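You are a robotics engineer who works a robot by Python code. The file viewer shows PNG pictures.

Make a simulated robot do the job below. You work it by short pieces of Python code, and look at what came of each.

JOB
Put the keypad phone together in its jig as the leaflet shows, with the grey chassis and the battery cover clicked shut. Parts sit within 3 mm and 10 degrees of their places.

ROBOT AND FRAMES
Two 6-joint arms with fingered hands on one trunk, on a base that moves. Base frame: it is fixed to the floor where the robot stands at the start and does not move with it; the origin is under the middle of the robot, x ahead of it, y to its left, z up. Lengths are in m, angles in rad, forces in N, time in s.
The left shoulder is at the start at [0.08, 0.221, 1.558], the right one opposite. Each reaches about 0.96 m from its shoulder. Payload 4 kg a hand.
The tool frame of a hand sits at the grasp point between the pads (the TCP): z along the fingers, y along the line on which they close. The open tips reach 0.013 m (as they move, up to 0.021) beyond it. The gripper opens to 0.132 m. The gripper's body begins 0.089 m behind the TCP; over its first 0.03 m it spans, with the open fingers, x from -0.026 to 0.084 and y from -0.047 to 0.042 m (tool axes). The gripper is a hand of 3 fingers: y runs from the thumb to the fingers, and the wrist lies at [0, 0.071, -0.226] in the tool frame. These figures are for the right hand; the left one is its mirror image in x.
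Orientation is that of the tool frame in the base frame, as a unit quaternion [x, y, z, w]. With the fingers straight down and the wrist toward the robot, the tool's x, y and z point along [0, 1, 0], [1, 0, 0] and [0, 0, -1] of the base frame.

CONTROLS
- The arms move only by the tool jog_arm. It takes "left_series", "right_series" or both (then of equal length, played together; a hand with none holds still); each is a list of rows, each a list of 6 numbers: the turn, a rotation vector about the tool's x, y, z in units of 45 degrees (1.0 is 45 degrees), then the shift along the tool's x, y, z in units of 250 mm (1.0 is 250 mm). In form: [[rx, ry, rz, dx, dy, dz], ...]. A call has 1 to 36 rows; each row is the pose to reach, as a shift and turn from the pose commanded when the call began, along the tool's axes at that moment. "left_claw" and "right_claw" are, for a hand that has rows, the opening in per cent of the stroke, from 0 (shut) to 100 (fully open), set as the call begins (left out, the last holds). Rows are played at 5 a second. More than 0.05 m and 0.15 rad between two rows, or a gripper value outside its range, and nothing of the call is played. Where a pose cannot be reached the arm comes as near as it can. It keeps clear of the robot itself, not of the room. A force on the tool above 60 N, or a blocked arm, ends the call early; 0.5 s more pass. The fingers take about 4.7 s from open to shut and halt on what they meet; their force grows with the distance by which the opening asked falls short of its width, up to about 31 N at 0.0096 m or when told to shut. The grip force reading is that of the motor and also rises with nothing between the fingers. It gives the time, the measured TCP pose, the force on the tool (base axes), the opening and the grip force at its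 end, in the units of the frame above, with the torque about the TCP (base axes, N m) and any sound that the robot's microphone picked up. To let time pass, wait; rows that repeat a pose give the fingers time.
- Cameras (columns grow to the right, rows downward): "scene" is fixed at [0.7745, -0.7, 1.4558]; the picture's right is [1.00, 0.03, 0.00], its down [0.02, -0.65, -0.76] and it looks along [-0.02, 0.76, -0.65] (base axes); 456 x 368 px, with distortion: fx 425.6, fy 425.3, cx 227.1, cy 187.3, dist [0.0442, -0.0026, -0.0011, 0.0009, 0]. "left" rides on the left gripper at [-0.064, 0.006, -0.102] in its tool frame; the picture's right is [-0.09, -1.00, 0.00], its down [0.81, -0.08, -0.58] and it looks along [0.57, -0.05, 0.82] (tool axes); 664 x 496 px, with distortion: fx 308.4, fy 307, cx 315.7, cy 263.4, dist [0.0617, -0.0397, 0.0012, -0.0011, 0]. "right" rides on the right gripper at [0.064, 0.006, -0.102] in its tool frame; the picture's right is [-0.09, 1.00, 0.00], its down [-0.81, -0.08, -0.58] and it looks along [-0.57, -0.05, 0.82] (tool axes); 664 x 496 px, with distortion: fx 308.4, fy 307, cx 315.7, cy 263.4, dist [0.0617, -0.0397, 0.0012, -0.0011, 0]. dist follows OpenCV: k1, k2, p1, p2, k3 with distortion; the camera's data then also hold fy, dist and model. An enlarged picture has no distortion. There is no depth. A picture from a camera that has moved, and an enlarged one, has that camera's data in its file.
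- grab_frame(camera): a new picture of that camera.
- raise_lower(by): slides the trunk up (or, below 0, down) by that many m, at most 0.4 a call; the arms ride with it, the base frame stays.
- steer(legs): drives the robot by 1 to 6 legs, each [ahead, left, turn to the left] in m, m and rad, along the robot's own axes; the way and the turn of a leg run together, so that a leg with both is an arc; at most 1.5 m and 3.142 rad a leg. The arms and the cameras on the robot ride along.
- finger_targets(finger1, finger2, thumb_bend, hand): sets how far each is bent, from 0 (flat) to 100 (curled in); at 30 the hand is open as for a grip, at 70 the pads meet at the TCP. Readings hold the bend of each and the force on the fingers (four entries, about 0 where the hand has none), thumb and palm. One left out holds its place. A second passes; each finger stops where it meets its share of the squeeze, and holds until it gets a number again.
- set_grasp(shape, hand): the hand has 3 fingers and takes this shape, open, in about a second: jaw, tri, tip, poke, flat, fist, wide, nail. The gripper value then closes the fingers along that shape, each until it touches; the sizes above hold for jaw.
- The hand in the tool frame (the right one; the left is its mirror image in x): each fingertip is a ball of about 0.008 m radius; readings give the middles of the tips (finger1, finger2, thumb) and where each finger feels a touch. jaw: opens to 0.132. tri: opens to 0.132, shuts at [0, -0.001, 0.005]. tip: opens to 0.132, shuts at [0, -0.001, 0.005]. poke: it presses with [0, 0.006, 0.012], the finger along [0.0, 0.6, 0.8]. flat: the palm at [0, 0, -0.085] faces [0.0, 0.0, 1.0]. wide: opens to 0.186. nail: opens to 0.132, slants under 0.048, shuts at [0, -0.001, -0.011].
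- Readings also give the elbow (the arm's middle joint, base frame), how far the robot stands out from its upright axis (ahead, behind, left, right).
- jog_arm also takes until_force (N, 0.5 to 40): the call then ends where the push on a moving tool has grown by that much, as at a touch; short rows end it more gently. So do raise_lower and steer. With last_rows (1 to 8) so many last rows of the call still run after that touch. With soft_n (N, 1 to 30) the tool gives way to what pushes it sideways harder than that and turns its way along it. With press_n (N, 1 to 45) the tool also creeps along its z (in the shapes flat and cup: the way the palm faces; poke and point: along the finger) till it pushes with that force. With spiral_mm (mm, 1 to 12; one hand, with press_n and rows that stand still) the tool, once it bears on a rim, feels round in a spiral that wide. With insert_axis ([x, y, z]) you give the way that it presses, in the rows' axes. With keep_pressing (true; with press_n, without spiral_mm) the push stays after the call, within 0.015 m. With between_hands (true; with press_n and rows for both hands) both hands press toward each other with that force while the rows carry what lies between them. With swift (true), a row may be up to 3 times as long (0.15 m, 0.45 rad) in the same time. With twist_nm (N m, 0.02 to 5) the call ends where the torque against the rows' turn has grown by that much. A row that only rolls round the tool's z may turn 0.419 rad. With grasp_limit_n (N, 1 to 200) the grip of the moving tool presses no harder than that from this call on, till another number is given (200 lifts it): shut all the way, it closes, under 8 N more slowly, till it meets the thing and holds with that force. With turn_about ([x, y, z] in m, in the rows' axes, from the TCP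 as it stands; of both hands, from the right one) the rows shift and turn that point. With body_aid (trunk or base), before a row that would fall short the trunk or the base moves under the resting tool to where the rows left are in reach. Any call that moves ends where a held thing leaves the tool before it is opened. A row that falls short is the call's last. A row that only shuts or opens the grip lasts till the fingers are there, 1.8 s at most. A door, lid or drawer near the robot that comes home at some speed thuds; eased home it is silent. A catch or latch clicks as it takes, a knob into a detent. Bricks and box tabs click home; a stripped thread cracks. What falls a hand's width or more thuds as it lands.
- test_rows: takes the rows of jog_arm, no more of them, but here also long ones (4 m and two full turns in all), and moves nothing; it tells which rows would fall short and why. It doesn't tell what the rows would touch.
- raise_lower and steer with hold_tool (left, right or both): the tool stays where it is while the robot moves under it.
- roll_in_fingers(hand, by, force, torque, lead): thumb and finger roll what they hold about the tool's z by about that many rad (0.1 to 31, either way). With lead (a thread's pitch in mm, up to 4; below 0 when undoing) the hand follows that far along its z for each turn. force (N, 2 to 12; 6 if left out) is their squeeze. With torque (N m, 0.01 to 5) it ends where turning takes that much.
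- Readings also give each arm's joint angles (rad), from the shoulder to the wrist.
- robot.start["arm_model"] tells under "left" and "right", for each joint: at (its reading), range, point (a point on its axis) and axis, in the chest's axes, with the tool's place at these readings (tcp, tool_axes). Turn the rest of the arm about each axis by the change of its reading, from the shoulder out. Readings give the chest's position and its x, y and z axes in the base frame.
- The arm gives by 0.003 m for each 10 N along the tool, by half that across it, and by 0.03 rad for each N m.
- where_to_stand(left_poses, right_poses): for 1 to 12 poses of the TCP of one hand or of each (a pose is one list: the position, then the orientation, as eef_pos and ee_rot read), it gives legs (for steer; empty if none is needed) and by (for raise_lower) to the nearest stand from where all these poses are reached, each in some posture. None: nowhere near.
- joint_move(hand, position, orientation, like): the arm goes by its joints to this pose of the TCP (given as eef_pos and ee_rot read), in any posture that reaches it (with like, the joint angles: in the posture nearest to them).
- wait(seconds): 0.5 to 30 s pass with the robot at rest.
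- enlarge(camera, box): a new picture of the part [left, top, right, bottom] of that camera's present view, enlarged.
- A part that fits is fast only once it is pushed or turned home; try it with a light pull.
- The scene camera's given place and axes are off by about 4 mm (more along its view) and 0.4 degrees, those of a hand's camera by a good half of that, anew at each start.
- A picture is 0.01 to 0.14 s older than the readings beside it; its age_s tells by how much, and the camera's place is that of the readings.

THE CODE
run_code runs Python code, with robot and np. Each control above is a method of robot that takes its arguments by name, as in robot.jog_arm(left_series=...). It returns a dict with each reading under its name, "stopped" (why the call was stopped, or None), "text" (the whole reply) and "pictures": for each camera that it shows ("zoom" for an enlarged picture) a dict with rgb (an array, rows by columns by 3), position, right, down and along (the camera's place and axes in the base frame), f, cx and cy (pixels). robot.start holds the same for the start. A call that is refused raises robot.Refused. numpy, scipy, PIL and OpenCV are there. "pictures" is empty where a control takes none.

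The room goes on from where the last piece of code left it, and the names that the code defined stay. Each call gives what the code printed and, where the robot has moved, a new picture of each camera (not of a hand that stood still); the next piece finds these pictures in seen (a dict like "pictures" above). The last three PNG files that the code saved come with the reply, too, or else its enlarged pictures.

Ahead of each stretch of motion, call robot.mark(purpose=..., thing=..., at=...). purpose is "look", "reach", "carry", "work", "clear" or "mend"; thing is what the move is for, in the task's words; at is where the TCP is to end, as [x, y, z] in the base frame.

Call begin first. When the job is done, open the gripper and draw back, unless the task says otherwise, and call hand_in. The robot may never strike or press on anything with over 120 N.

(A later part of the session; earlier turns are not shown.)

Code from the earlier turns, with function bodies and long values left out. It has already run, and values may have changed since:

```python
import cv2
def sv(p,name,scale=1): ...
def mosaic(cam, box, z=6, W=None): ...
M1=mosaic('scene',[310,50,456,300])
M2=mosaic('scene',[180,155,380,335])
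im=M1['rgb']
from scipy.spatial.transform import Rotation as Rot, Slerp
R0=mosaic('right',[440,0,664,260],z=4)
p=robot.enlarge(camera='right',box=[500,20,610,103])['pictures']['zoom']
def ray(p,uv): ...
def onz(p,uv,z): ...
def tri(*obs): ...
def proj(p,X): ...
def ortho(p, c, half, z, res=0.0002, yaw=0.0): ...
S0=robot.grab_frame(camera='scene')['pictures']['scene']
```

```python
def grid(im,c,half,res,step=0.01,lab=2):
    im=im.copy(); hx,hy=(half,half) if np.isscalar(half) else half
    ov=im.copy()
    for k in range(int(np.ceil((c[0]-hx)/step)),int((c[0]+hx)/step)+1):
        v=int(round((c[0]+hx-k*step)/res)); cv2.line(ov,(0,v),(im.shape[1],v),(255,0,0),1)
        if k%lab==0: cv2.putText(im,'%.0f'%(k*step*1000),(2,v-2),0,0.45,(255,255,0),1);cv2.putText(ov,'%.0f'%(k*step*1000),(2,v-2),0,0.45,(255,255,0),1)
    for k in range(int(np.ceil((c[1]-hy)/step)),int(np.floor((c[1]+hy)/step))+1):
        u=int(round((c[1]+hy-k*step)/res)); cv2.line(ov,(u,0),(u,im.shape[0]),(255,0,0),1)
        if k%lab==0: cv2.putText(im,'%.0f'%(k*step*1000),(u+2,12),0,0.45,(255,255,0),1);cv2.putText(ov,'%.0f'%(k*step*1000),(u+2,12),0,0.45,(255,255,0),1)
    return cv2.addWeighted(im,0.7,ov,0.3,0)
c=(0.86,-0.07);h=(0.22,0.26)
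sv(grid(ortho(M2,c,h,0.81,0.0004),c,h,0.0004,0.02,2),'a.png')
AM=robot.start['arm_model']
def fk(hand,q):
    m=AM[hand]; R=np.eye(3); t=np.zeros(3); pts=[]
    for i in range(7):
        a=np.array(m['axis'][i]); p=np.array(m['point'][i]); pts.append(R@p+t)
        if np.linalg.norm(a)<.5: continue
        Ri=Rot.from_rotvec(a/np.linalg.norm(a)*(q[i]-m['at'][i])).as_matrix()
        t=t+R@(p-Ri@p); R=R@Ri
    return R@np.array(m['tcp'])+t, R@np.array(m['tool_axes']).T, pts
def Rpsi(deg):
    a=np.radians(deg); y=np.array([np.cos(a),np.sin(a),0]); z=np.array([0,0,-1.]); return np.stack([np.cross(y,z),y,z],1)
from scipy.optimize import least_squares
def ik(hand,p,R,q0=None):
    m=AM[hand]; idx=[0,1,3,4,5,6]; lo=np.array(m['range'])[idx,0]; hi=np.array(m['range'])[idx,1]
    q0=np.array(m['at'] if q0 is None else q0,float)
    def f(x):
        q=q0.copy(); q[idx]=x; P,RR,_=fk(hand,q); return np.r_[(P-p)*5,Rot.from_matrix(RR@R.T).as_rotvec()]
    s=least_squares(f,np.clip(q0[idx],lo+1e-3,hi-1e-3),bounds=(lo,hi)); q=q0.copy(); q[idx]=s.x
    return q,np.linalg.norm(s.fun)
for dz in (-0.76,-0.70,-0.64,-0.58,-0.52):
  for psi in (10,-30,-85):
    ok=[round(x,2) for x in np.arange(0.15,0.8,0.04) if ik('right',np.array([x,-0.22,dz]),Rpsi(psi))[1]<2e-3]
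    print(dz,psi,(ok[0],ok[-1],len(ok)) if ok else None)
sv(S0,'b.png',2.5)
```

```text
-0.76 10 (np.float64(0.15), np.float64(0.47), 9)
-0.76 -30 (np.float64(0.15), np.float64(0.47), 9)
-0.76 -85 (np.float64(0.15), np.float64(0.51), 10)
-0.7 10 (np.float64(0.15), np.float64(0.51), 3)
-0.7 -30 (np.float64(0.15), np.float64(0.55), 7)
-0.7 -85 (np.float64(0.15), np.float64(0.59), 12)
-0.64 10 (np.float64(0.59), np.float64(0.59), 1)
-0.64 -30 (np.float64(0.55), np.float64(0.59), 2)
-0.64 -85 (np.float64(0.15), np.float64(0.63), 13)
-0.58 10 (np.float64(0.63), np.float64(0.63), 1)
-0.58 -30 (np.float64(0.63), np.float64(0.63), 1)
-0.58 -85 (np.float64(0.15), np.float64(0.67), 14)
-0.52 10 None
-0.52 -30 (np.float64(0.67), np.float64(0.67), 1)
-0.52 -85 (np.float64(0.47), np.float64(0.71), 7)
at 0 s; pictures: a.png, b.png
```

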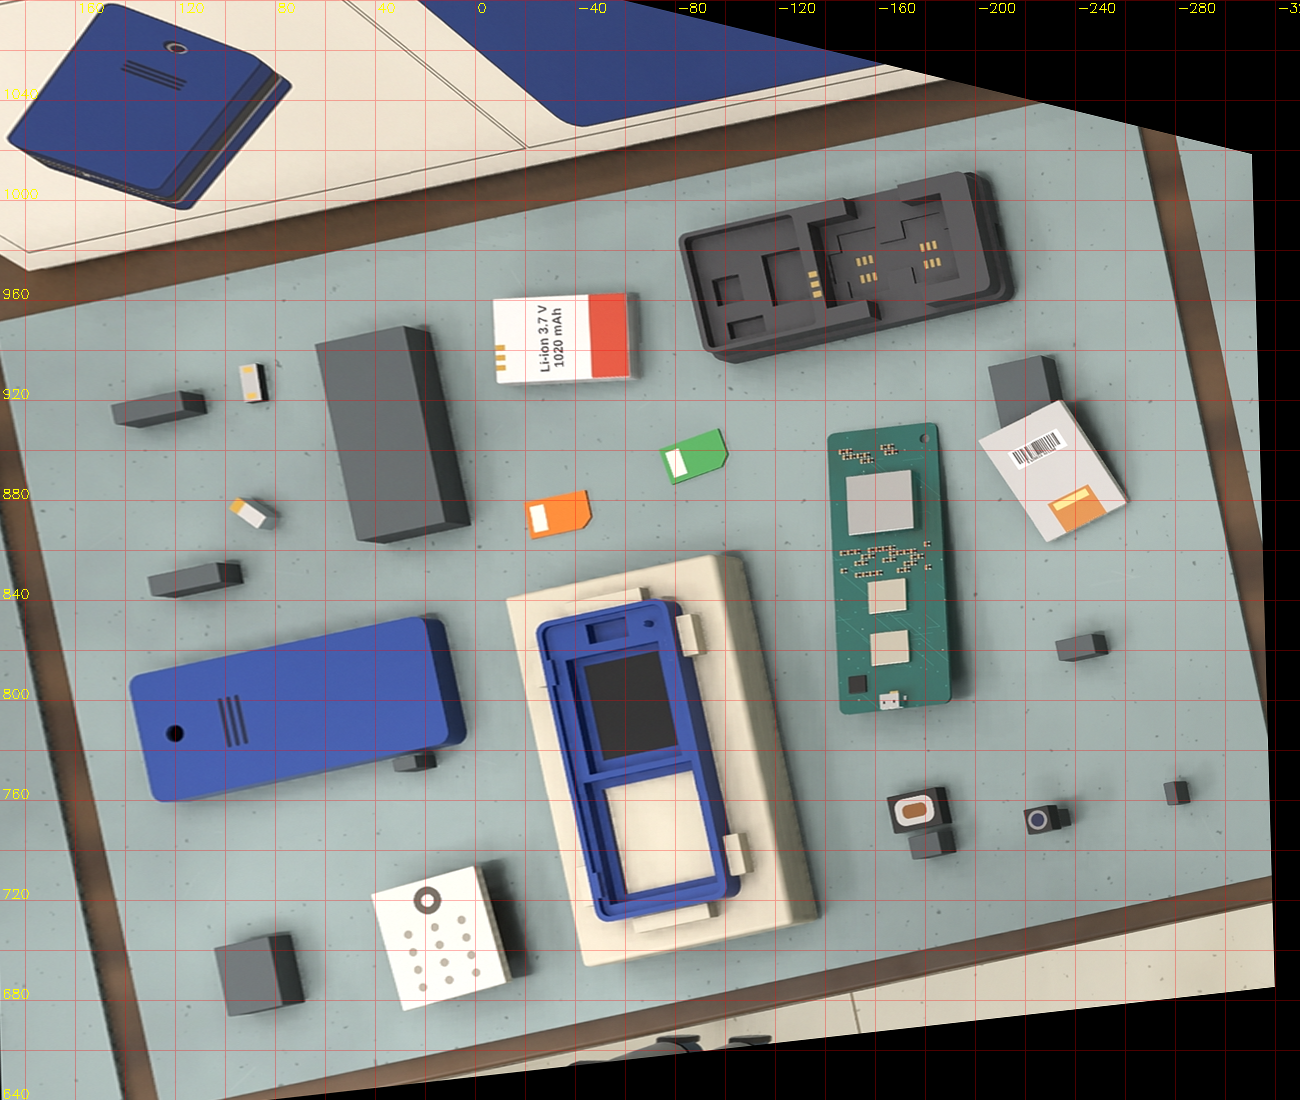

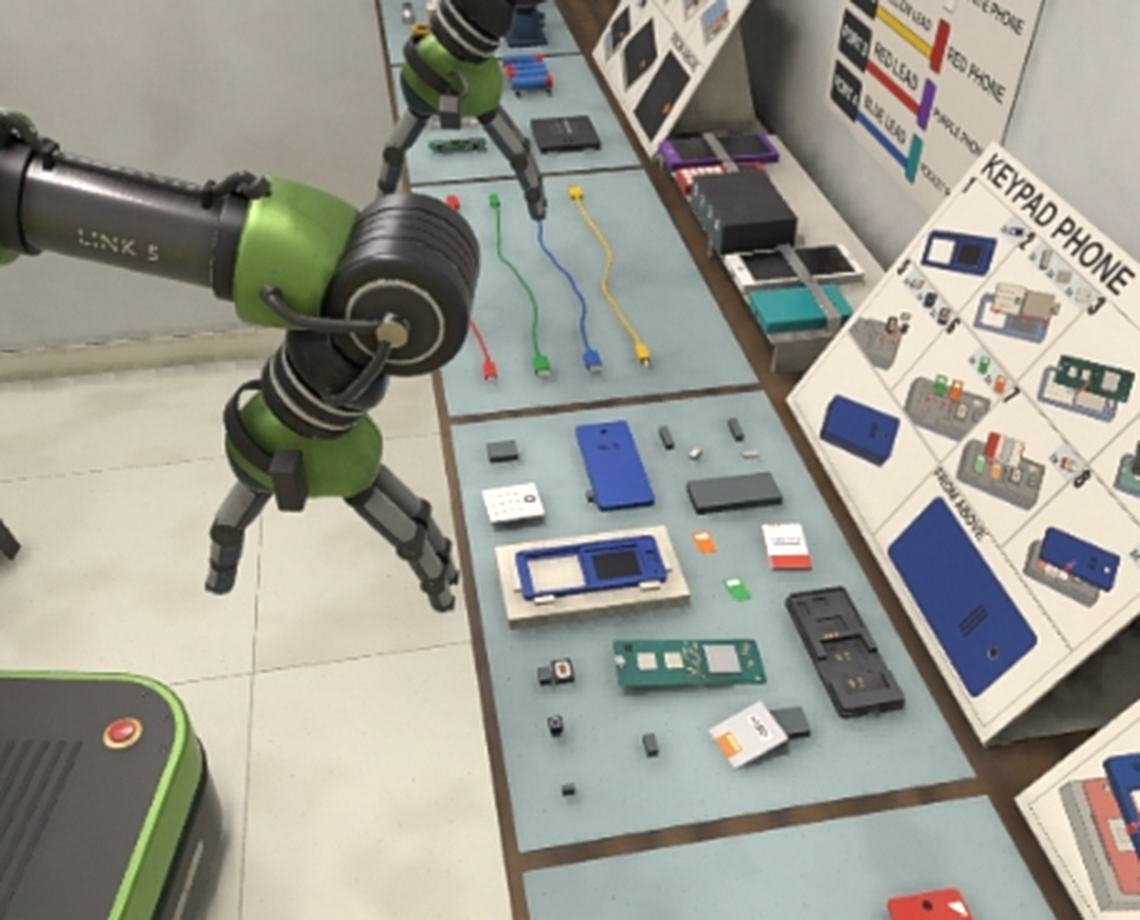

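```python
def ikbest(hand,p,R,seeds=None):
    best=None
    for s in (seeds or [[0,.6,0,.6,0,-1.9,0],[0,.6,0,.8,.7,-1.4,1.5],[0,.6,0,.8,-.7,-1.4,-1.5],[0,.6,0,.8,.7,-1.4,-1.5],[0,.6,0,.8,-.7,-1.4,1.5]]):
        q,e=ik(hand,p,R,s)
        if e<2e-3: return q
    return None
import time
t0=time.time()
for dz in (-0.75,-0.65,-0.55):
  for psi in (-150,-100,-50,50,75,100,130,160,170):
    ok=[];qq=None
    for x in np.arange(0.25,0.9,0.05):
        q=ikbest('right',np.array([x,-0.22,dz]),Rpsi(psi),[qq] if qq is not None else None)
        if q is not None: ok.append(round(float(x),2)); qq=q
    print(dz,psi,(ok[0],ok[-1],len(ok)) if ok else None,None if qq is None else np.round(qq,2))
print(time.time()-t0)
```

```text
-0.75 -150 (0.25, 0.6, 8) [ 0.07  0.4   0.    0.68  0.71 -0.59  2.05]
-0.75 -100 (0.25, 0.55, 7) [ 0.15  0.41  0.    0.65  0.77 -1.18  1.25]
-0.75 -50 (0.25, 0.5, 6) [ 0.11  0.44  0.    0.6   0.46 -1.59  0.64]
-0.75 50 (0.25, 0.5, 6) [-0.12  0.45  0.    0.6  -0.46 -1.59 -0.64]
-0.75 75 (0.25, 0.5, 6) [-0.16  0.33  0.    0.79 -0.63 -1.47 -0.98]
-0.75 100 (0.25, 0.55, 7) [-0.15  0.42  0.    0.65 -0.77 -1.18 -1.25]
-0.75 130 (0.25, 0.6, 8) [-0.11  0.5   0.    0.5  -0.86 -0.78 -1.59]
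-0.75 160 (0.25, 0.6, 8) [-0.05  0.37  0.    0.72 -0.55 -0.5  -2.33]
-0.75 170 (0.25, 0.6, 8) [-0.03  0.36  0.    0.75 -0.31 -0.44 -2.7 ]
-0.65 -150 (0.25, 0.7, 10) [ 0.06  0.64  0.    0.6   0.57 -0.72  2.22]
-0.65 -100 (0.25, 0.65, 9) [ 0.12  0.65  0.    0.58  0.73 -1.28  1.39]
-0.65 -50 (0.5, 0.6, 3) [ 0.09  0.69  0.    0.49  0.47 -1.71  0.72]
-0.65 50 (0.5, 0.6, 3) [-0.1   0.7   0.    0.49 -0.47 -1.71 -0.72]
-0.65 75 (0.25, 0.6, 8) [-0.13  0.54  0.    0.76 -0.64 -1.61 -1.11]
-0.65 100 (0.25, 0.65, 9) [-0.12  0.65  0.    0.57 -0.73 -1.28 -1.38]
-0.65 130 (0.25, 0.7, 10) [-0.09  0.84  0.    0.21 -0.83 -0.8  -1.65]
-0.65 160 (0.25, 0.7, 10) [-0.04  0.6   0.    0.66 -0.42 -0.65 -2.49]
-0.65 170 (0.25, 0.7, 10) [-0.02  0.58  0.    0.7  -0.22 -0.61 -2.8 ]
-0.55 -150 (0.25, 0.75, 11) [ 0.06  0.73  0.    0.74  0.46 -0.91  2.38]
-0.55 -100 (0.25, 0.7, 10) [ 0.11  0.74  0.    0.72  0.7  -1.45  1.55]
-0.55 -50 (0.65, 0.65, 1) [ 0.09  0.77  0.    0.66  0.51 -1.92  0.85]
-0.55 50 (0.65, 0.65, 1) [-0.09  0.77  0.    0.66 -0.5  -1.92 -0.84]
-0.55 75 (0.5, 0.65, 4) [-0.12  0.65  0.    0.88 -0.66 -1.78 -1.25]
-0.55 100 (0.25, 0.7, 10) [-0.11  0.74  0.    0.72 -0.7  -1.45 -1.55]
-0.55 130 (0.25, 0.75, 11) [-0.09  0.83  0.    0.54 -0.66 -1.04 -1.94]
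-0.55 160 (0.25, 0.75, 11) [-0.04  0.7   0.    0.79 -0.33 -0.86 -2.62]
-0.55 170 (0.25, 0.75, 11) [-0.02  0.68  0.    0.82 -0.17 -0.83 -2.87]
5.690186262130737
at 0 s; pictures: none, as the robot has not moved
```

```python
# analytic margin
L1=np.hypot(0.2651,0.2678); L2=np.hypot(0.3234,0.1178); off=np.arctan2(0.1178,0.3234)-np.arctan2(0.2366,0.9716)
def marg(S,p,psi):
    a=np.radians(psi); wx=p[0]+0.0707*np.cos(a)-S[0]; wy=p[1]+0.0707*np.sin(a)-S[1]; dr=S[2]-p[2]-0.2257
    r=np.hypot(wx,wy); az=np.arctan2(wy,wx); D=np.hypot(r,dr)
    mreach=(0.715-D)
    Dc=np.minimum(D,L1+L2-1e-4)
    b=np.arccos(np.clip((L2**2+Dc**2-L1**2)/(2*L2*Dc),-1,1)); pf=np.arctan2(dr,r)-b-off
    rel=a-az
    cosw=np.cos(pf)*(-0.638*np.cos(rel))+np.sin(pf)*0.7701
    mw=2.007-np.arccos(cosw); m7=np.radians(174)-np.abs(rel)
    return mreach,mw,m7
J=lambda u,v=0:(0.777+u*0.978-v*0.208,-0.078+u*0.208+v*0.978)
def poses(opt):
    o=0 if opt==1 else 180
    P={'key':((0.705,0.008),-75+o),'keyP':(J(-0.03),-78+o),'disp':((0.892,-0.232),-57+o),'dispP':(J(0.02),-78+o),
       'ear':((0.927,0.088),-83+o),'earP':(J(0.05),12+o),'pcb':((0.853,-0.166),-87+o),'cha':((0.975,-0.145),13+o),
       'mot':((0.875,0.09),-35+o),'cam':((0.752,-0.234),-78+o),'spk':((0.756,-0.176),-78+o),'simg':((0.897,-0.085),22+o),'simP':(J(-0.033),12+o),
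       'bat':((0.945,-0.033),3+o),'cov':((0.797,0.07),12+o)}
    return P
sx,sy,sz=np.meshgrid(np.arange(0.3,0.66,0.01),np.arange(-0.6,0.35,0.01),np.arange(1.3,1.586,0.01),indexing='ij')
for opt in (1,2):
  for skip in ([],['ear'],['cha']):
    m=np.full(sx.shape,9.)
    for k,(xy,psi) in poses(opt).items():
        if k in skip: continue
        for z in ((0.82,0.865) if k.endswith('P') else (0.805,0.855)):
            a,b,c_=marg((sx,sy,sz),(xy[0],xy[1],z),psi); m=np.minimum(m,np.minimum(a*4,np.minimum(b,c_)))
    for xm in (0.5,0.55,0.6,0.65):
        mm=np.where(sx<=xm+1e-6,m,-9); i=np.unravel_index(mm.argmax(),m.shape); print(opt,skip,xm,round(sx[i],2),round(sy[i],2),round(sz[i],2),round(m[i],3))
Rr=robot.start['pictures']['right']; Ll=robot.start['pictures']['left']
print('legs',onz(Rr,(376,106),0),onz(Rr,(413,308),0),'wall',onz(Rr,(370,328),0))
print('estop',tri((S0,(48,293)),(Ll,(544,44))))
print('base',[onz(Rr,uv,0.28) for uv in [(140,0),(155,60),(130,100),(0,118)]])
```

```text
1 [] 0.5 0.5 -0.06 1.54 -0.133
1 [] 0.55 0.55 -0.22 1.56 -0.062
1 [] 0.6 0.6 -0.02 1.58 0.002
1 [] 0.65 0.65 -0.28 1.58 0.033
1 ['ear'] 0.5 0.5 -0.06 1.54 -0.133
1 ['ear'] 0.55 0.55 -0.22 1.56 -0.062
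1 ['ear'] 0.6 0.6 -0.02 1.58 0.002
1 ['ear'] 0.65 0.65 -0.28 1.58 0.033
1 ['cha'] 0.5 0.5 -0.02 1.55 -0.082
1 ['cha'] 0.55 0.55 -0.03 1.58 -0.02
1 ['cha'] 0.6 0.6 -0.01 1.58 0.01
1 ['cha'] 0.65 0.65 -0.28 1.58 0.033
2 [] 0.5 0.5 -0.26 1.47 -0.099
2 [] 0.55 0.54 -0.26 1.5 -0.075
2 [] 0.6 0.6 -0.25 1.54 -0.048
2 [] 0.65 0.65 -0.25 1.56 -0.021
2 ['ear'] 0.5 0.5 -0.3 1.51 -0.012
2 ['ear'] 0.55 0.55 -0.29 1.54 0.01
2 ['ear'] 0.6 0.59 -0.28 1.56 0.029
2 ['ear'] 0.65 0.64 -0.27 1.58 0.05
2 ['cha'] 0.5 0.5 -0.25 1.48 -0.093
2 ['cha'] 0.55 0.55 -0.25 1.51 -0.058
2 ['cha'] 0.6 0.6 -0.23 1.54 -0.021
2 ['cha'] 0.65 0.65 -0.22 1.57 0.015
legs [ 0.7722 -0.3232  0.    ] [ 0.9572 -1.1761  0.    ] wall [ 0.763  -1.2914  0.    ]
estop (array([0.1672, 0.1311, 0.2853]), [np.float64(0.0011859403411827955), np.float64(0.0011859403411828807)])
base [array([ 0.286 , -0.0593,  0.28  ]), array([ 0.2777, -0.1543,  0.28  ]), array([ 0.1956, -0.2201,  0.28  ]), array([-0.1118, -0.2257,  0.28  ])]
at 0 s; pictures: none, as the robot has not moved
```

```python
ST=robot.start
def pose(r=None,h='right'):
    r=r or ST
    return np.array(r[h+'_eef_pos'],float),Rot.from_quat(r[h+'_ee_rot']).as_matrix()
def mkrow(p0,R0,p,R):
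    return list(np.r_[Rot.from_matrix(R0.T@R).as_rotvec()/(np.pi/4),R0.T@(np.asarray(p)-p0)/0.25])
def Rz(d): return Rot.from_euler('z',d,degrees=True).as_matrix()
def stand(S,hd):
    return np.array([S[0],S[1],0])+Rz(hd)@np.array([-0.08,0.221,0])
def dry(S,hd,up,seq):
    C=stand(S,hd); p0,R0=pose(); rows=[]
    for (xy,z,psi) in seq:
        p=Rz(-hd)@(np.array([xy[0],xy[1],z-up])-C); rows.append(mkrow(p0,R0,p,Rpsi(psi-hd)))
    return robot.test_rows(right_series=rows)['text']
P=poses(1)
seq=[]
for k,(xy,psi) in P.items():
    seq+=[(xy,0.87,psi),(xy,0.825 if k.endswith('P') else 0.805,psi)]
print(list(enumerate([k for k in P for _ in (0,1)],1)))
for S,hd,up in [((0.63,-0.28),35,0.025),((0.60,-0.29),30,0.0)]:
    print(S,stand(S,hd)); print(dry(S,hd,up,seq))
sv(mosaic('left',[440,0,664,330],z=3),'a.png')
print([onz(Ll,uv,0.285) for uv in [(627,57),(640,0)]], onz(Ll,(545,235),0),onz(Ll,(595,152),0))
```

```text
[(1, 'key'), (2, 'key'), (3, 'keyP'), (4, 'keyP'), (5, 'disp'), (6, 'disp'), (7, 'dispP'), (8, 'dispP'), (9, 'ear'), (10, 'ear'), (11, 'earP'), (12, 'earP'), (13, 'pcb'), (14, 'pcb'), (15, 'cha'), (16, 'cha'), (17, 'mot'), (18, 'mot'), (19, 'cam'), (20, 'cam'), (21, 'spk'), (22, 'spk'), (23, 'simg'), (24, 'simg'), (25, 'simP'), (26, 'simP'), (27, 'bat'), (28, 'bat'), (29, 'cov'), (30, 'cov')]
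(0.63, -0.28) [ 0.4377 -0.1449  0.    ]
right hand would fall short: row 1, 19, 20, 21, 22 (row 1: joint 5 at its end (1 is at the shoulder); short by 0.362 m and 1.902 rad; another posture of the arm reaches the last pose; with body_aid the robot looks for a place from which the rows are in reach)
right fingertips at the last pose, as now bent (base frame): [[0.489, -0.047, 0.777], [0.48, -0.069, 0.777], [0.347, 0.0, 0.778]]
(0.6, -0.29) [ 0.4202 -0.1386  0.    ]
right hand would fall short: row 1, 2, 11, 15, 19, 20, 21, 22, 23 (row 1: joint 5 at its end (1 is at the shoulder); short by 0.353 m and 1.815 rad; another posture of the arm reaches the last pose; with body_aid the robot looks for a place from which the rows are in reach)
right fingertips at the last pose, as now bent (base frame): [[0.503, -0.018, 0.802], [0.496, -0.041, 0.802], [0.358, 0.017, 0.803]]
[array([-0.027 ,  0.1289,  0.285 ]), array([-0.0049,  0.0189,  0.285 ])] [-0.3227  0.7141  0.    ] [-0.3252  0.388   0.    ]
at 0 s; pictures: scene, a.png
```

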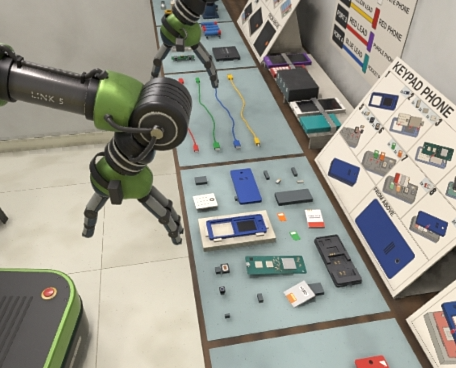

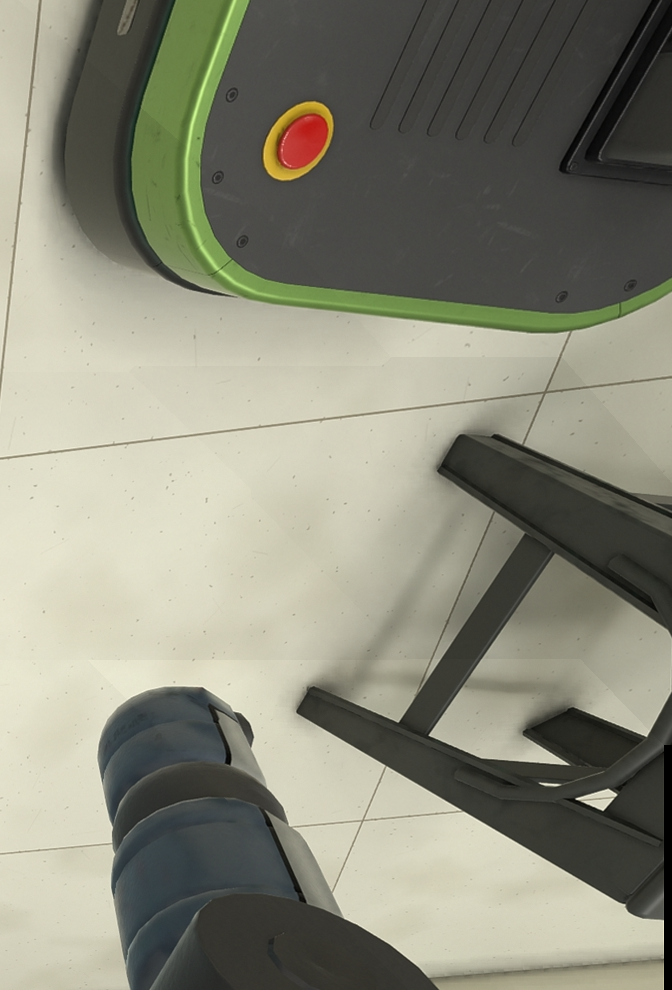

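```python
def dry(S,hd,up,seq):
    C=stand(S,hd); p0,R0=pose(); rows=[]
    for i,(xy,z,psi) in enumerate(seq):
        p=Rz(-hd)@(np.array([xy[0],xy[1],z-up])-C)
        if i==0: rows.append(mkrow(p0,R0,p0*.8+p*.2,Rpsi((psi-hd)/2)))
        rows.append(mkrow(p0,R0,p,Rpsi(psi-hd)))
    return robot.test_rows(right_series=rows)['text'].split('\n')[0]
for S,hd,up in [((0.63,-0.28),35,0.025),((0.62,-0.27),25,0.025),((0.62,-0.25),15,0.025),((0.60,-0.26),20,0.015)]:
    print(S,hd,stand(S,hd)); print('  all',dry(S,hd,up,seq))
    for k in ('cam','spk'):
        for psi in (-78,12,102):
            print('   ',k,psi,dry(S,hd,up,[(J(0),0.86,psi),(P[k][0],0.86,psi),(P[k][0],0.805,psi)])[:150])
# leaflet geometry: left edge lies in the vertical plane through its lower-left corner along the 12 deg direction
a=onz(S0,(315,160),0.806); n=np.array([-np.sin(np.radians(12)),np.cos(np.radians(12)),0])
o,d=ray(S0,(397,57)); print(a,o+d*((a-o)@n)/(d@n), onz(S0,(394,297),0.806))
```

```text
(0.63, -0.28) 35 [ 0.4377 -0.1449  0.    ]
  all right hand would fall short: row 1, 20, 21, 22, 23 (row 1: joint 5 at its end (1 is at the shoulder); short by 0.068 m and 0.89 rad; another posture of the arm reaches the last pose; with body_aid the robot looks for a place from which the rows are in reach)
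    cam -78 right hand would fall short: row 1, 3, 4 (row 1: joint 5 at its end (1 is at the shoulder); short by 0.058 m and 0.89 rad; no clear posture reaches th
    cam 12 right hand would fall short: row 1, 2, 3, 4 (row 1: joint 5 at its end (1 is at the shoulder); short by 0.061 m and 0.192 rad; another posture of the 
    cam 102 right hand would fall short: row 1, 2, 3, 4 (row 1: joint 5 at its end (1 is at the shoulder); short by 0.058 m and 0.541 rad; another posture of the 
    spk -78 right hand would fall short: row 1, 3, 4 (row 1: joint 5 at its end (1 is at the shoulder); short by 0.058 m and 0.89 rad; no clear posture reaches th
    spk 12 right hand would fall short: row 1, 2, 3, 4 (row 1: joint 5 at its end (1 is at the shoulder); short by 0.061 m and 0.192 rad; another posture of the 
    spk 102 right hand would fall short: row 1, 2, 3, 4 (row 1: joint 5 at its end (1 is at the shoulder); short by 0.058 m and 0.541 rad; another posture of the 
(0.62, -0.27) 25 [ 0.4541 -0.1035  0.    ]
  all right hand would fall short: row 1, 20, 21, 22, 24 (row 1: joint 5 at its end (1 is at the shoulder); short by 0.077 m and 0.838 rad; another posture of the arm reaches the last pose; with body_aid the robot looks for a place from which the rows are in reach)
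    cam -78 right hand would fall short: row 1, 3, 4 (row 1: joint 5 at its end (1 is at the shoulder); short by 0.064 m and 0.855 rad; no clear posture reaches t
    cam 12 right hand would fall short: row 1, 2, 3, 4 (row 1: joint 5 at its end (1 is at the shoulder); short by 0.064 m and 0.105 rad; another posture of the 
    cam 102 right hand would fall short: row 1, 2, 3, 4 (row 1: joint 5 at its end (1 is at the shoulder); short by 0.064 m and 0.646 rad; another posture of the 
    spk -78 right hand would fall short: row 1 (row 1: joint 5 at its end (1 is at the shoulder); short by 0.064 m and 0.855 rad; another posture of the arm reach
    spk 12 right hand would fall short: row 1, 2, 3, 4 (row 1: joint 5 at its end (1 is at the shoulder); short by 0.064 m and 0.105 rad; another posture of the 
    spk 102 right hand would fall short: row 1, 2, 3, 4 (row 1: joint 5 at its end (1 is at the shoulder); short by 0.064 m and 0.646 rad; another posture of the 
(0.62, -0.25) 15 [ 0.4855 -0.0572  0.    ]
  all right hand would fall short: row 1, 2, 3, 20, 21, 22, 24 (row 1: joint 5 at its end (1 is at the shoulder); short by 0.087 m and 0.768 rad; another posture of the arm reaches the last pose; with body_aid the robot looks for a place from which the rows are in reach)
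    cam -78 right hand would fall short: row 1, 2, 3, 4 (row 1: joint 5 at its end (1 is at the shoulder); short by 0.068 m and 0.75 rad; another posture of the a
    cam 12 right hand would fall short: row 1, 2, 3, 4 (row 1: joint 5 at its end (1 is at the shoulder); short by 0.07 m and 0.035 rad; another posture of the a
    cam 102 right hand would fall short: row 1, 2, 3, 4 (row 1: joint 5 at its end (1 is at the shoulder); short by 0.068 m and 0.698 rad; another posture of the 
    spk -78 right hand would fall short: row 1, 2 (row 1: joint 5 at its end (1 is at the shoulder); short by 0.068 m and 0.75 rad; another posture of the arm rea
    spk 12 right hand would fall short: row 1, 2, 3, 4 (row 1: joint 5 at its end (1 is at the shoulder); short by 0.07 m and 0.035 rad; another posture of the a
    spk 102 right hand would fall short: row 1, 2, 3, 4 (row 1: joint 5 at its end (1 is at the shoulder); short by 0.068 m and 0.698 rad; another posture of the 
(0.6, -0.26) 20 [ 0.4492 -0.0797  0.    ]
  all right hand would fall short: row 1, 2, 12, 20, 21, 22, 23, 24 (row 1: joint 5 at its end (1 is at the shoulder); short by 0.078 m and 0.803 rad; another posture of the arm reaches the last pose; with body_aid the robot looks for a place from which the rows are in reach)
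    cam -78 right hand would fall short: row 1, 3, 4 (row 1: joint 5 at its end (1 is at the shoulder); short by 0.062 m and 0.803 rad; another posture of the arm
    cam 12 right hand would fall short: row 1, 2, 3, 4 (row 1: joint 5 at its end (1 is at the shoulder); short by 0.063 m and 0.07 rad; another posture of the a
    cam 102 right hand would fall short: row 1, 2, 3, 4 (row 1: joint 5 at its end (1 is at the shoulder); short by 0.062 m and 0.663 rad; another posture of the 
    spk -78 right hand would fall short: row 1 (row 1: joint 5 at its end (1 is at the shoulder); short by 0.062 m and 0.803 rad; another posture of the arm reach
    spk 12 right hand would fall short: row 1, 2, 3, 4 (row 1: joint 5 at its end (1 is at the shoulder); short by 0.063 m and 0.07 rad; another posture of the a
    spk 102 right hand would fall short: row 1, 2, 3, 4 (row 1: joint 5 at its end (1 is at the shoulder); short by 0.062 m and 0.663 rad; another posture of the 
[0.9746 0.1819 0.806 ] [1.1209 0.213  1.065 ] [ 1.0617 -0.2297  0.806 ]
at 0 s; pictures: scene
```

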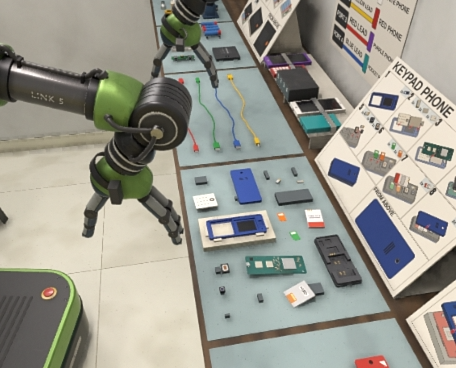

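```python
P=poses(2); P1=poses(1)
for k in ('key','keyP','disp','dispP','ear','earP'): P[k]=P1[k]
P['chaP']=(J(0),102); P['motP']=(J(0.04,0.015),102)
m=np.full(sx.shape,9.)
for k,(xy,psi) in P.items():
    for z in ((0.82,0.865) if k.endswith('P') else (0.805,0.855)):
        a,b,c_=marg((sx,sy,sz),(xy[0],xy[1],z),psi); m=np.minimum(m,np.minimum(a*4,np.minimum(b,c_)))
for xm in (0.5,0.52,0.54,0.56,0.58,0.6):
    mm=np.where(sx<=xm+1e-6,m,-9); i=np.unravel_index(mm.argmax(),m.shape); print(xm,round(sx[i],2),round(sy[i],2),round(sz[i],2),round(m[i],3))
for S in [(0.57,-0.28,1.556),(0.55,-0.29,1.556)]:
  print(S)
  for k,(xy,psi) in P.items():
    zs=[z for z in np.arange(0.74,1.0,0.005) if min(marg(S,(xy[0],xy[1],z),psi))>0]
    print('  ',k,psi,(round(zs[0],3),round(zs[-1],3)) if zs else None, np.round(marg(S,(xy[0],xy[1],0.81),psi),3))
def dry(S,hd,up,seq):
    C=stand(S,hd); p0,R0=pose(); rows=[mkrow(p0,R0,p0,Rpsi(-30)),mkrow(p0,R0,p0-[.02,0,0.01],Rpsi(-70)),mkrow(p0,R0,p0-[.1,-.05,0.02],Rpsi(-100))]
    for i,(xy,z,psi) in enumerate(seq):
        p=Rz(-hd)@(np.array([xy[0],xy[1],z-up])-C)
        rows.append(mkrow(p0,R0,p,Rpsi(psi-hd)))
    return robot.test_rows(right_series=rows)['text'].split('\n')[0]
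seq=[];names=['-']*3
for k,(xy,psi) in P.items():
    if k in('chaP','motP'): continue
    seq+=[(xy,0.865 if k.endswith('P') else 0.855,psi),(xy,0.825 if k.endswith('P') else 0.805,psi)]; names+=[k+'^',k]
print(list(enumerate(names,1)))
for S,hd in [((0.57,-0.28),25),((0.55,-0.29),25),((0.57,-0.28),20)]:
    try: print(S,hd,stand(S,hd),dry(S,hd,0,seq))
    except robot.Refused as e: print(e); print(dry(S,hd,0,seq[:24]))
```

```text
0.5 0.5 -0.27 1.54 -0.069
0.52 0.52 -0.28 1.55 -0.055
0.54 0.54 -0.29 1.55 -0.036
0.56 0.56 -0.28 1.56 -0.019
0.58 0.58 -0.27 1.57 -0.009
0.6 0.6 -0.28 1.57 0.013
(0.57, -0.28, 1.556)
   key -75 (np.float64(0.74), np.float64(0.995)) [0.13  1.127 0.766]
   keyP -78 (np.float64(0.74), np.float64(0.995)) [0.146 0.937 1.093]
   disp -57 (np.float64(0.74), np.float64(0.94)) [0.082 0.341 2.073]
   dispP -78 (np.float64(0.74), np.float64(0.995)) [0.125 0.879 1.159]
   ear -83 (np.float64(0.795), np.float64(0.995)) [0.013 1.156 0.905]
   earP 12 (np.float64(0.74), np.float64(0.85)) [0.061 0.148 2.636]
   pcb 93 (np.float64(0.74), np.float64(0.96)) [0.096 0.373 1.998]
   cha 193 (np.float64(0.74), np.float64(0.995)) [0.084 1.449 0.009]
   mot 145 (np.float64(0.8), np.float64(0.995)) [0.008 0.782 1.535]
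   cam 102 (np.float64(0.74), np.float64(0.995)) [0.156 0.483 1.859]
   spk 102 (np.float64(0.74), np.float64(0.96)) [0.141 0.361 2.047]
   simg 202 (np.float64(0.74), np.float64(0.995)) [0.109 1.428 0.084]
   simP 192 (np.float64(0.74), np.float64(0.995)) [0.154 1.176 0.727]
   bat 183 (np.float64(0.74), np.float64(0.995)) [0.065 1.284 0.517]
   cov 192 (np.float64(0.74), np.float64(0.995)) [0.076 1.102 0.817]
   chaP 102 (np.float64(0.74), np.float64(0.91)) [0.098 0.268 2.211]
   motP 102 (np.float64(0.74), np.float64(0.92)) [0.075 0.301 2.167]
(0.55, -0.29, 1.556)
   key -75 (np.float64(0.74), np.float64(0.995)) [0.12  1.1   0.803]
   keyP -78 (np.float64(0.74), np.float64(0.995)) [0.137 0.921 1.104]
   disp -57 (np.float64(0.74), np.float64(0.95)) [0.07  0.365 2.045]
   dispP -78 (np.float64(0.74), np.float64(0.995)) [0.115 0.873 1.163]
   ear -83 (np.float64(0.815), np.float64(0.995)) [-0.002  1.222  0.915]
   earP 12 (np.float64(0.755), np.float64(0.855)) [0.047 0.169 2.644]
   pcb 93 (np.float64(0.74), np.float64(0.96)) [0.084 0.382 1.99 ]
   cha 193 (np.float64(0.74), np.float64(0.995)) [0.071 1.46  0.016]
   mot 145 (np.float64(0.82), np.float64(0.995)) [-0.005  0.897  1.511]
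   cam 102 (np.float64(0.74), np.float64(0.995)) [0.148 0.478 1.846]
   spk 102 (np.float64(0.74), np.float64(0.96)) [0.131 0.367 2.02 ]
   simg 202 (np.float64(0.74), np.float64(0.995)) [0.097 1.431 0.077]
   simP 192 (np.float64(0.74), np.float64(0.995)) [0.147 1.197 0.674]
   bat 183 (np.float64(0.75), np.float64(0.995)) [0.052 1.308 0.506]
   cov 192 (np.float64(0.74), np.float64(0.995)) [0.066 1.133 0.781]
   chaP 102 (np.float64(0.74), np.float64(0.915)) [0.087 0.287 2.181]
   motP 102 (np.float64(0.74), np.float64(0.925)) [0.063 0.325 2.143]
[(1, '-'), (2, '-'), (3, '-'), (4, 'key^'), (5, 'key'), (6, 'keyP^'), (7, 'keyP'), (8, 'disp^'), (9, 'disp'), (10, 'dispP^'), (11, 'dispP'), (12, 'ear^'), (13, 'ear'), (14, 'earP^'), (15, 'earP'), (16, 'pcb^'), (17, 'pcb'), (18, 'cha^'), (19, 'cha'), (20, 'mot^'), (21, 'mot'), (22, 'cam^'), (23, 'cam'), (24, 'spk^'), (25, 'spk'), (26, 'simg^'), (27, 'simg'), (28, 'simP^'), (29, 'simP'), (30, 'bat^'), (31, 'bat'), (32, 'cov^'), (33, 'cov')]
(0.57, -0.28) 25 [ 0.4041 -0.1135  0.    ] right hand would fall short: row 14 (row 14: joint 5 at its end (1 is at the shoulder); short by 0.008 m and 0.07 rad; another posture of the arm reaches the last pose; with body_aid the robot looks for a place from which the rows are in reach)
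(0.55, -0.29) 25 [ 0.3841 -0.1235  0.    ] right hand would fall short: row 14 (row 14: joint 5 at its end (1 is at the shoulder); short by 0.004 m and 0.035 rad; another posture of the arm reaches the last pose; with body_aid the robot looks for a place from which the rows are in reach)
(0.57, -0.28) 20 [ 0.4192 -0.0997  0.    ] right hand would fall short: row 14, 26, 27, 28 (row 14: joint 5 at its end (1 is at the shoulder); short by 0.007 m and 0.052 rad; another posture of the arm reaches the last pose; with body_aid the robot looks for a place from which the rows are in reach)
at 0 s; pictures: scene
```

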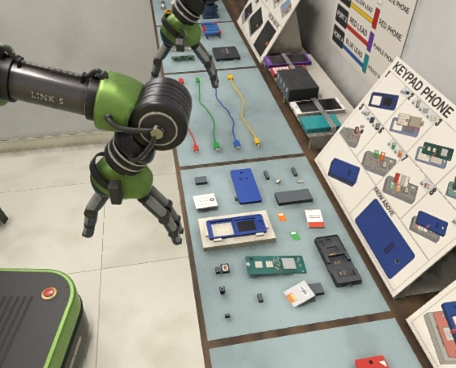

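```python
LOG=[]
def upd(r,show=True):
    global ST
    ST=r; LOG.append({k:v for k,v in r.items() if k!='pictures'})
    if show:
        p,R=pose(r); psi=np.degrees(np.arctan2(R[1,1],R[0,1]))
        print('t',r['clock'],'p',p,'psi %.2f'%psi,'z',R[:,2],'F',r['right_force'],'w',r['right_gripper_width'],'g',r['right_finger_force'],'stop',r['stopped'])
        print('   tips',np.array(r['right_fingertips']).tolist(),'ff',r['right_finger forces'])
        ex=[l for l in r['text'].split('\n') if not l.startswith(('clock','left_','right_eef','right_ee_rot','right_force:','right_ft','right_gripper','right_finger','right_shape','right_bend','right_joint','right_elbow','trunk travel','robot x','stands','chest'))]
        if ex: print('   ',' | '.join(ex))
    return r
VIEW={'R0':(R0,pose())}
robot.mark(purpose='reach',thing='keypad',at=[0.705,0.008,0.82])
r=upd(robot.set_grasp(shape='nail',hand='right')); print(r['text'])
Mh=mosaic('scene',[60,160,200,260]); sv(Mh,'a.png',1.5)
```

```text
t 0.9 p [ 0.6002 -0.2219  0.9419] psi 0.08 z [-0.0014  0.0014 -1.    ] F [-0.9, 0.0, -0.1] w 0.1316 g 0.0 stop None
   tips [[0.0117, 0.0746, 0.0046], [-0.0117, 0.0742, 0.0047], [0.0, -0.0743, 0.0034]] ff [0.0, 0.0, 0.0, 0.0, 0.0, 0.0]
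clock: 0.9
left_eef_pos: [0.6379, 0.2371, 0.9858]
left_ee_rot: [0.707, 0.707, -0.001, -0.001]
left_force: [-0.2, 0.1, -0.2]
left_ft_torque: [0.01, 0.02, -0.04]
left_gripper_width: 0.1322
left_finger_force: 0.2
left_shape: jaw
left_bend: [30.0, 30.0, 30.0]
left_finger forces: [0.1, 0.1, 0.0, 0.0, 0.1, 0.0]
left_fingertips: [[-0.0115, 0.0739, 0.0046], [0.0119, 0.0742, 0.0046], [-0.0003, -0.0755, 0.0041]]
left_joint angles: [0.028, 0.833, 0.0, 0.492, -0.019, -2.021, -0.03]
left_elbow: [0.3804, 0.2304, 1.3341]
right_eef_pos: [0.6002, -0.2219, 0.9419]
right_ee_rot: [0.707, 0.708, 0.0, -0.001]
right_force: [-0.9, 0.0, -0.1]
right_ft_torque: [0.03, -0.02, 0.02]
right_gripper_width: 0.1316
right_finger_force: 0.0
right_shape: nail
right_bend: [30.0, 30.0, 30.0]
right_finger forces: [0.0, 0.0, 0.0, 0.0, 0.0, 0.0]
right_fingertips: [[0.0117, 0.0746, 0.0046], [-0.0117, 0.0742, 0.0047], [0.0, -0.0743, 0.0034]]
right_joint angles: [0.0, 0.677, 0.0, 0.651, 0.0, -2.025, 0.0]
right_elbow: [0.3454, -0.2209, 1.2919]
trunk travel left (down, up): [-0.811, 0.029]
robot x, y, heading: [0.0002, -0.0012, -0.004]
stands out: [0.765, 0.29, 0.295, 0.292]
chest position: [0.0058, -0.0005, 1.5563]
chest axes: [[1.0, 0.0, -0.0037], [0.0, 1.0, -0.0001], [0.0037, 0.0001, 1.0]]
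at 1 s; pictures: scene, a.png
```

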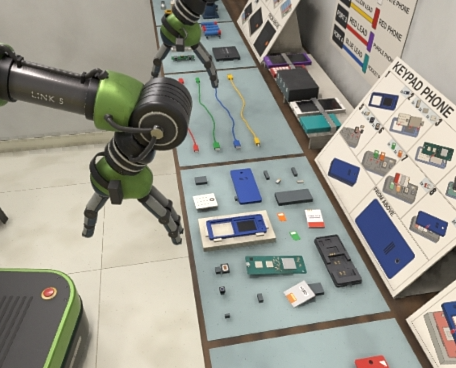

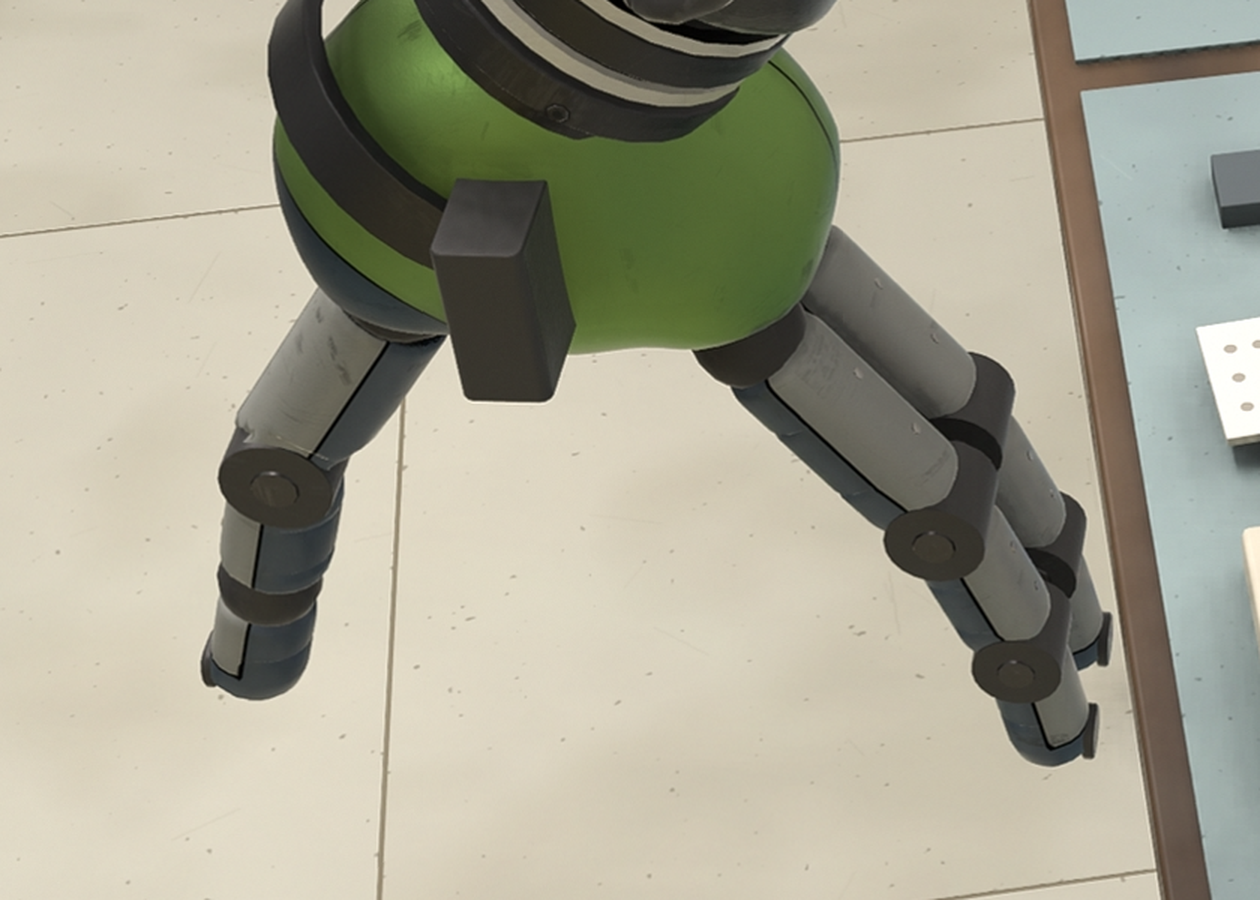

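```python
from scipy.interpolate import BSpline
def spl(W,s):
    W=np.array(W,float); n=len(W); k=min(2,n-1)
    t=np.r_[[0]*k,np.linspace(0,1,n-k+1),[1]*k]; return BSpline(t,W,k)(s)
def RofW(w):
    # w: x,y,z,psi(deg),tilt about tool x (deg), tilt about tool y (deg)
    return Rpsi(w[3])@Rot.from_rotvec(np.radians([w[4],w[5],0])).as_matrix()
def WofPose(p,R,near=0):
    psi=np.degrees(np.arctan2(R[1,1]-R[0,0],R[0,1]+R[1,0])); psi+=360*np.round((near-psi)/360)
    t=np.degrees(Rot.from_matrix(Rpsi(psi).T@R).as_rotvec()); return np.r_[p,psi,t[0],t[1]]
CMD=WofPose(*pose())
def plan(ways,vmax=0.03,wmax=0.13,nmin=2):
    W=[CMD]+[np.r_[w,[0,0]][:6] if len(w)==4 else np.array(w,float) for w in ways]
    s=np.linspace(0,1,400); X=spl(W,s)
    d=np.maximum(np.linalg.norm(np.diff(X[:,:3],axis=0),axis=1)/vmax,np.radians(np.linalg.norm(np.diff(X[:,3:],axis=0),axis=1))/wmax)
    L=np.r_[0,np.cumsum(d)]+s*1e-9
    n=max(nmin,int(np.ceil(L[-1]+ (2 if L[-1]>2 else 1))))
    v=np.array([min(1,(i+1)/3,(n-i)/3) for i in range(n)]); u=np.cumsum(v)/v.sum()
    return spl(W,np.interp(u*L[-1],L,s))
def rows_of(X):
    p0,R0_=CMD[:3],RofW(CMD); return [mkrow(p0,R0_,x[:3],RofW(x)) for x in X]
def test(ways,**k):
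    X=plan(ways,**k); t=robot.test_rows(right_series=rows_of(X))['text'].split('\n')[0]; print(len(X),'rows:',t); return 'fall short' not in t
def go(ways,claw=None,vmax=0.03,wmax=0.13,nmin=2,hold=0,check=True,**kw):
    global CMD
    X=plan(ways,vmax,wmax,nmin); rows=rows_of(X); rows+= [rows[-1]]*hold
    if check:
        t=robot.test_rows(right_series=rows)['text'].split('\n')[0]
        if 'fall short' in t: raise RuntimeError(t)
    if claw is not None: kw['right_claw']=float(claw/0.132*100)
    r=upd(robot.jog_arm(right_series=rows,**kw))
    m=WofPose(*pose(),near=X[-1][3]); print('    err',m-X[-1])
    CMD=m if (r['stopped'] or 'press_n' in kw or 'soft_n' in kw) else X[-1].copy()
    return r
C=stand((0.565,-0.29),28); rel=Rz(-28)@(np.array([0.725,0.0,0.90])-C); print(C,rel)
ways=[[0.59,-0.21,0.925,-50],[0.50,-0.14,0.90,-90],[rel[0],rel[1],0.90,-103]]
if test(ways): go(ways,claw=0.048)
```

```text
[ 0.3906 -0.1324  0.    ] [ 0.3574 -0.0401  0.9   ]
20 rows: every row is in reach
t 5.6 p [ 0.3582 -0.0391  0.8999] psi -103.10 z [ 0.0018 -0.0022 -1.    ] F [-0.3, 0.3, 0.6] w 0.0481 g 0.1 stop None
   tips [[0.0123, 0.0324, -0.0107], [-0.012, 0.0328, -0.0111], [0.0001, -0.0325, -0.012]] ff [0.0, 0.0, 0.1, 0.0, 0.0, 0.0]
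    right joints allow a turn about the tool's z of: [0.524, -1.396]
    err [ 0.0008  0.001  -0.0001 -0.0982 -0.1008  0.127 ]
at 6 s; pictures: scene, right
```

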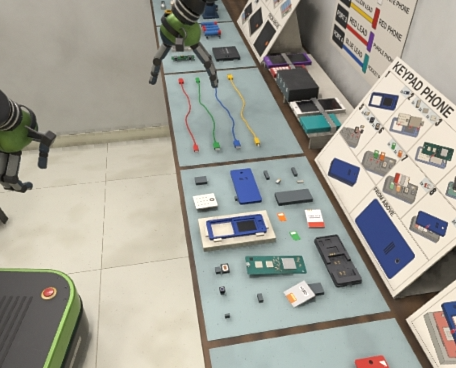

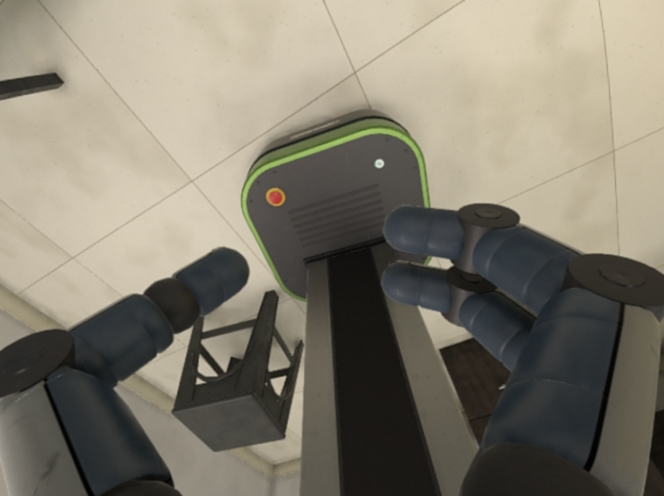

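```python
print(onz(seen['right'],(62,78),0))
Mh=mosaic('scene',[0,120,76,205]); sv(Mh,'a.png',2.2)
Z=mosaic('right',[130,180,530,350],z=3); sv(Z,'b.png')
VIEW['hand1']=(Z,pose()); VIEW['hand1s']=(Mh,pose())
p,R=pose()
for t in ST['right_fingertips']: print(proj(Z,p+R@t),proj(Mh,p+R@t)*2.2)
c=seen['right']; print(R.T@(c['position']-p),R.T@c['right'],R.T@c['down'],R.T@c['along'])
print(ST['text'])
```

```text
[0.5637 0.62   0.    ]
[835.595  131.0714] [356.6868 917.7575]
[824.2157 305.3308] [212.4449 891.025 ]
[283.7763 271.6125] [533.2598 641.4752]
[ 0.0628  0.0062 -0.1015] [-0.0934  0.9957 -0.0013] [-0.8141 -0.077  -0.5755] [-0.5731 -0.0527  0.8178]
clock: 5.6
left_eef_pos: [0.6375, 0.2382, 0.9857]
left_ee_rot: [0.707, 0.707, -0.001, 0.0]
left_force: [-1.1, 0.4, -0.3]
left_ft_torque: [0.0, 0.0, -0.01]
left_gripper_width: 0.1322
left_finger_force: 0.1
left_shape: jaw
left_bend: [30.0, 30.0, 30.0]
left_finger forces: [0.1, 0.1, 0.0, 0.0, 0.0, 0.0]
left_fingertips: [[-0.0115, 0.0739, 0.0046], [0.0119, 0.0742, 0.0046], [-0.0003, -0.0755, 0.0041]]
left_joint angles: [0.028, 0.84, 0.0, 0.476, -0.019, -2.014, -0.03]
left_elbow: [0.3851, 0.2285, 1.3368]
right_eef_pos: [0.3582, -0.0391, 0.8999]
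right_ee_rot: [0.993, -0.114, 0.001, 0.001]
right_force: [-0.3, 0.3, 0.6]
right_ft_torque: [-0.02, -0.01, 0.01]
right_gripper_width: 0.0481
right_finger_force: 0.1
right_shape: nail
right_bend: [59.0, 59.0, 48.0]
right_finger forces: [0.0, 0.0, 0.1, 0.0, 0.0, 0.0]
right_fingertips: [[0.0123, 0.0324, -0.0107], [-0.012, 0.0328, -0.0111], [0.0001, -0.0325, -0.012]]
right_joint angles: [-0.414, -0.255, 0.0, 1.761, 0.604, -1.121, 2.053]
right_elbow: [0.0269, -0.2435, 1.1875]
right joints allow a turn about the tool's z of: [0.524, -1.396]
trunk travel left (down, up): [-0.811, 0.029]
robot x, y, heading: [0.0002, -0.0012, -0.004]
stands out: [0.764, 0.29, 0.295, 0.315]
chest position: [0.0034, 0.0004, 1.5578]
chest axes: [[1.0, 0.0, -0.0025], [0.0, 1.0, -0.0002], [0.0025, 0.0002, 1.0]]
at 6 s; pictures: a.png, b.png
```

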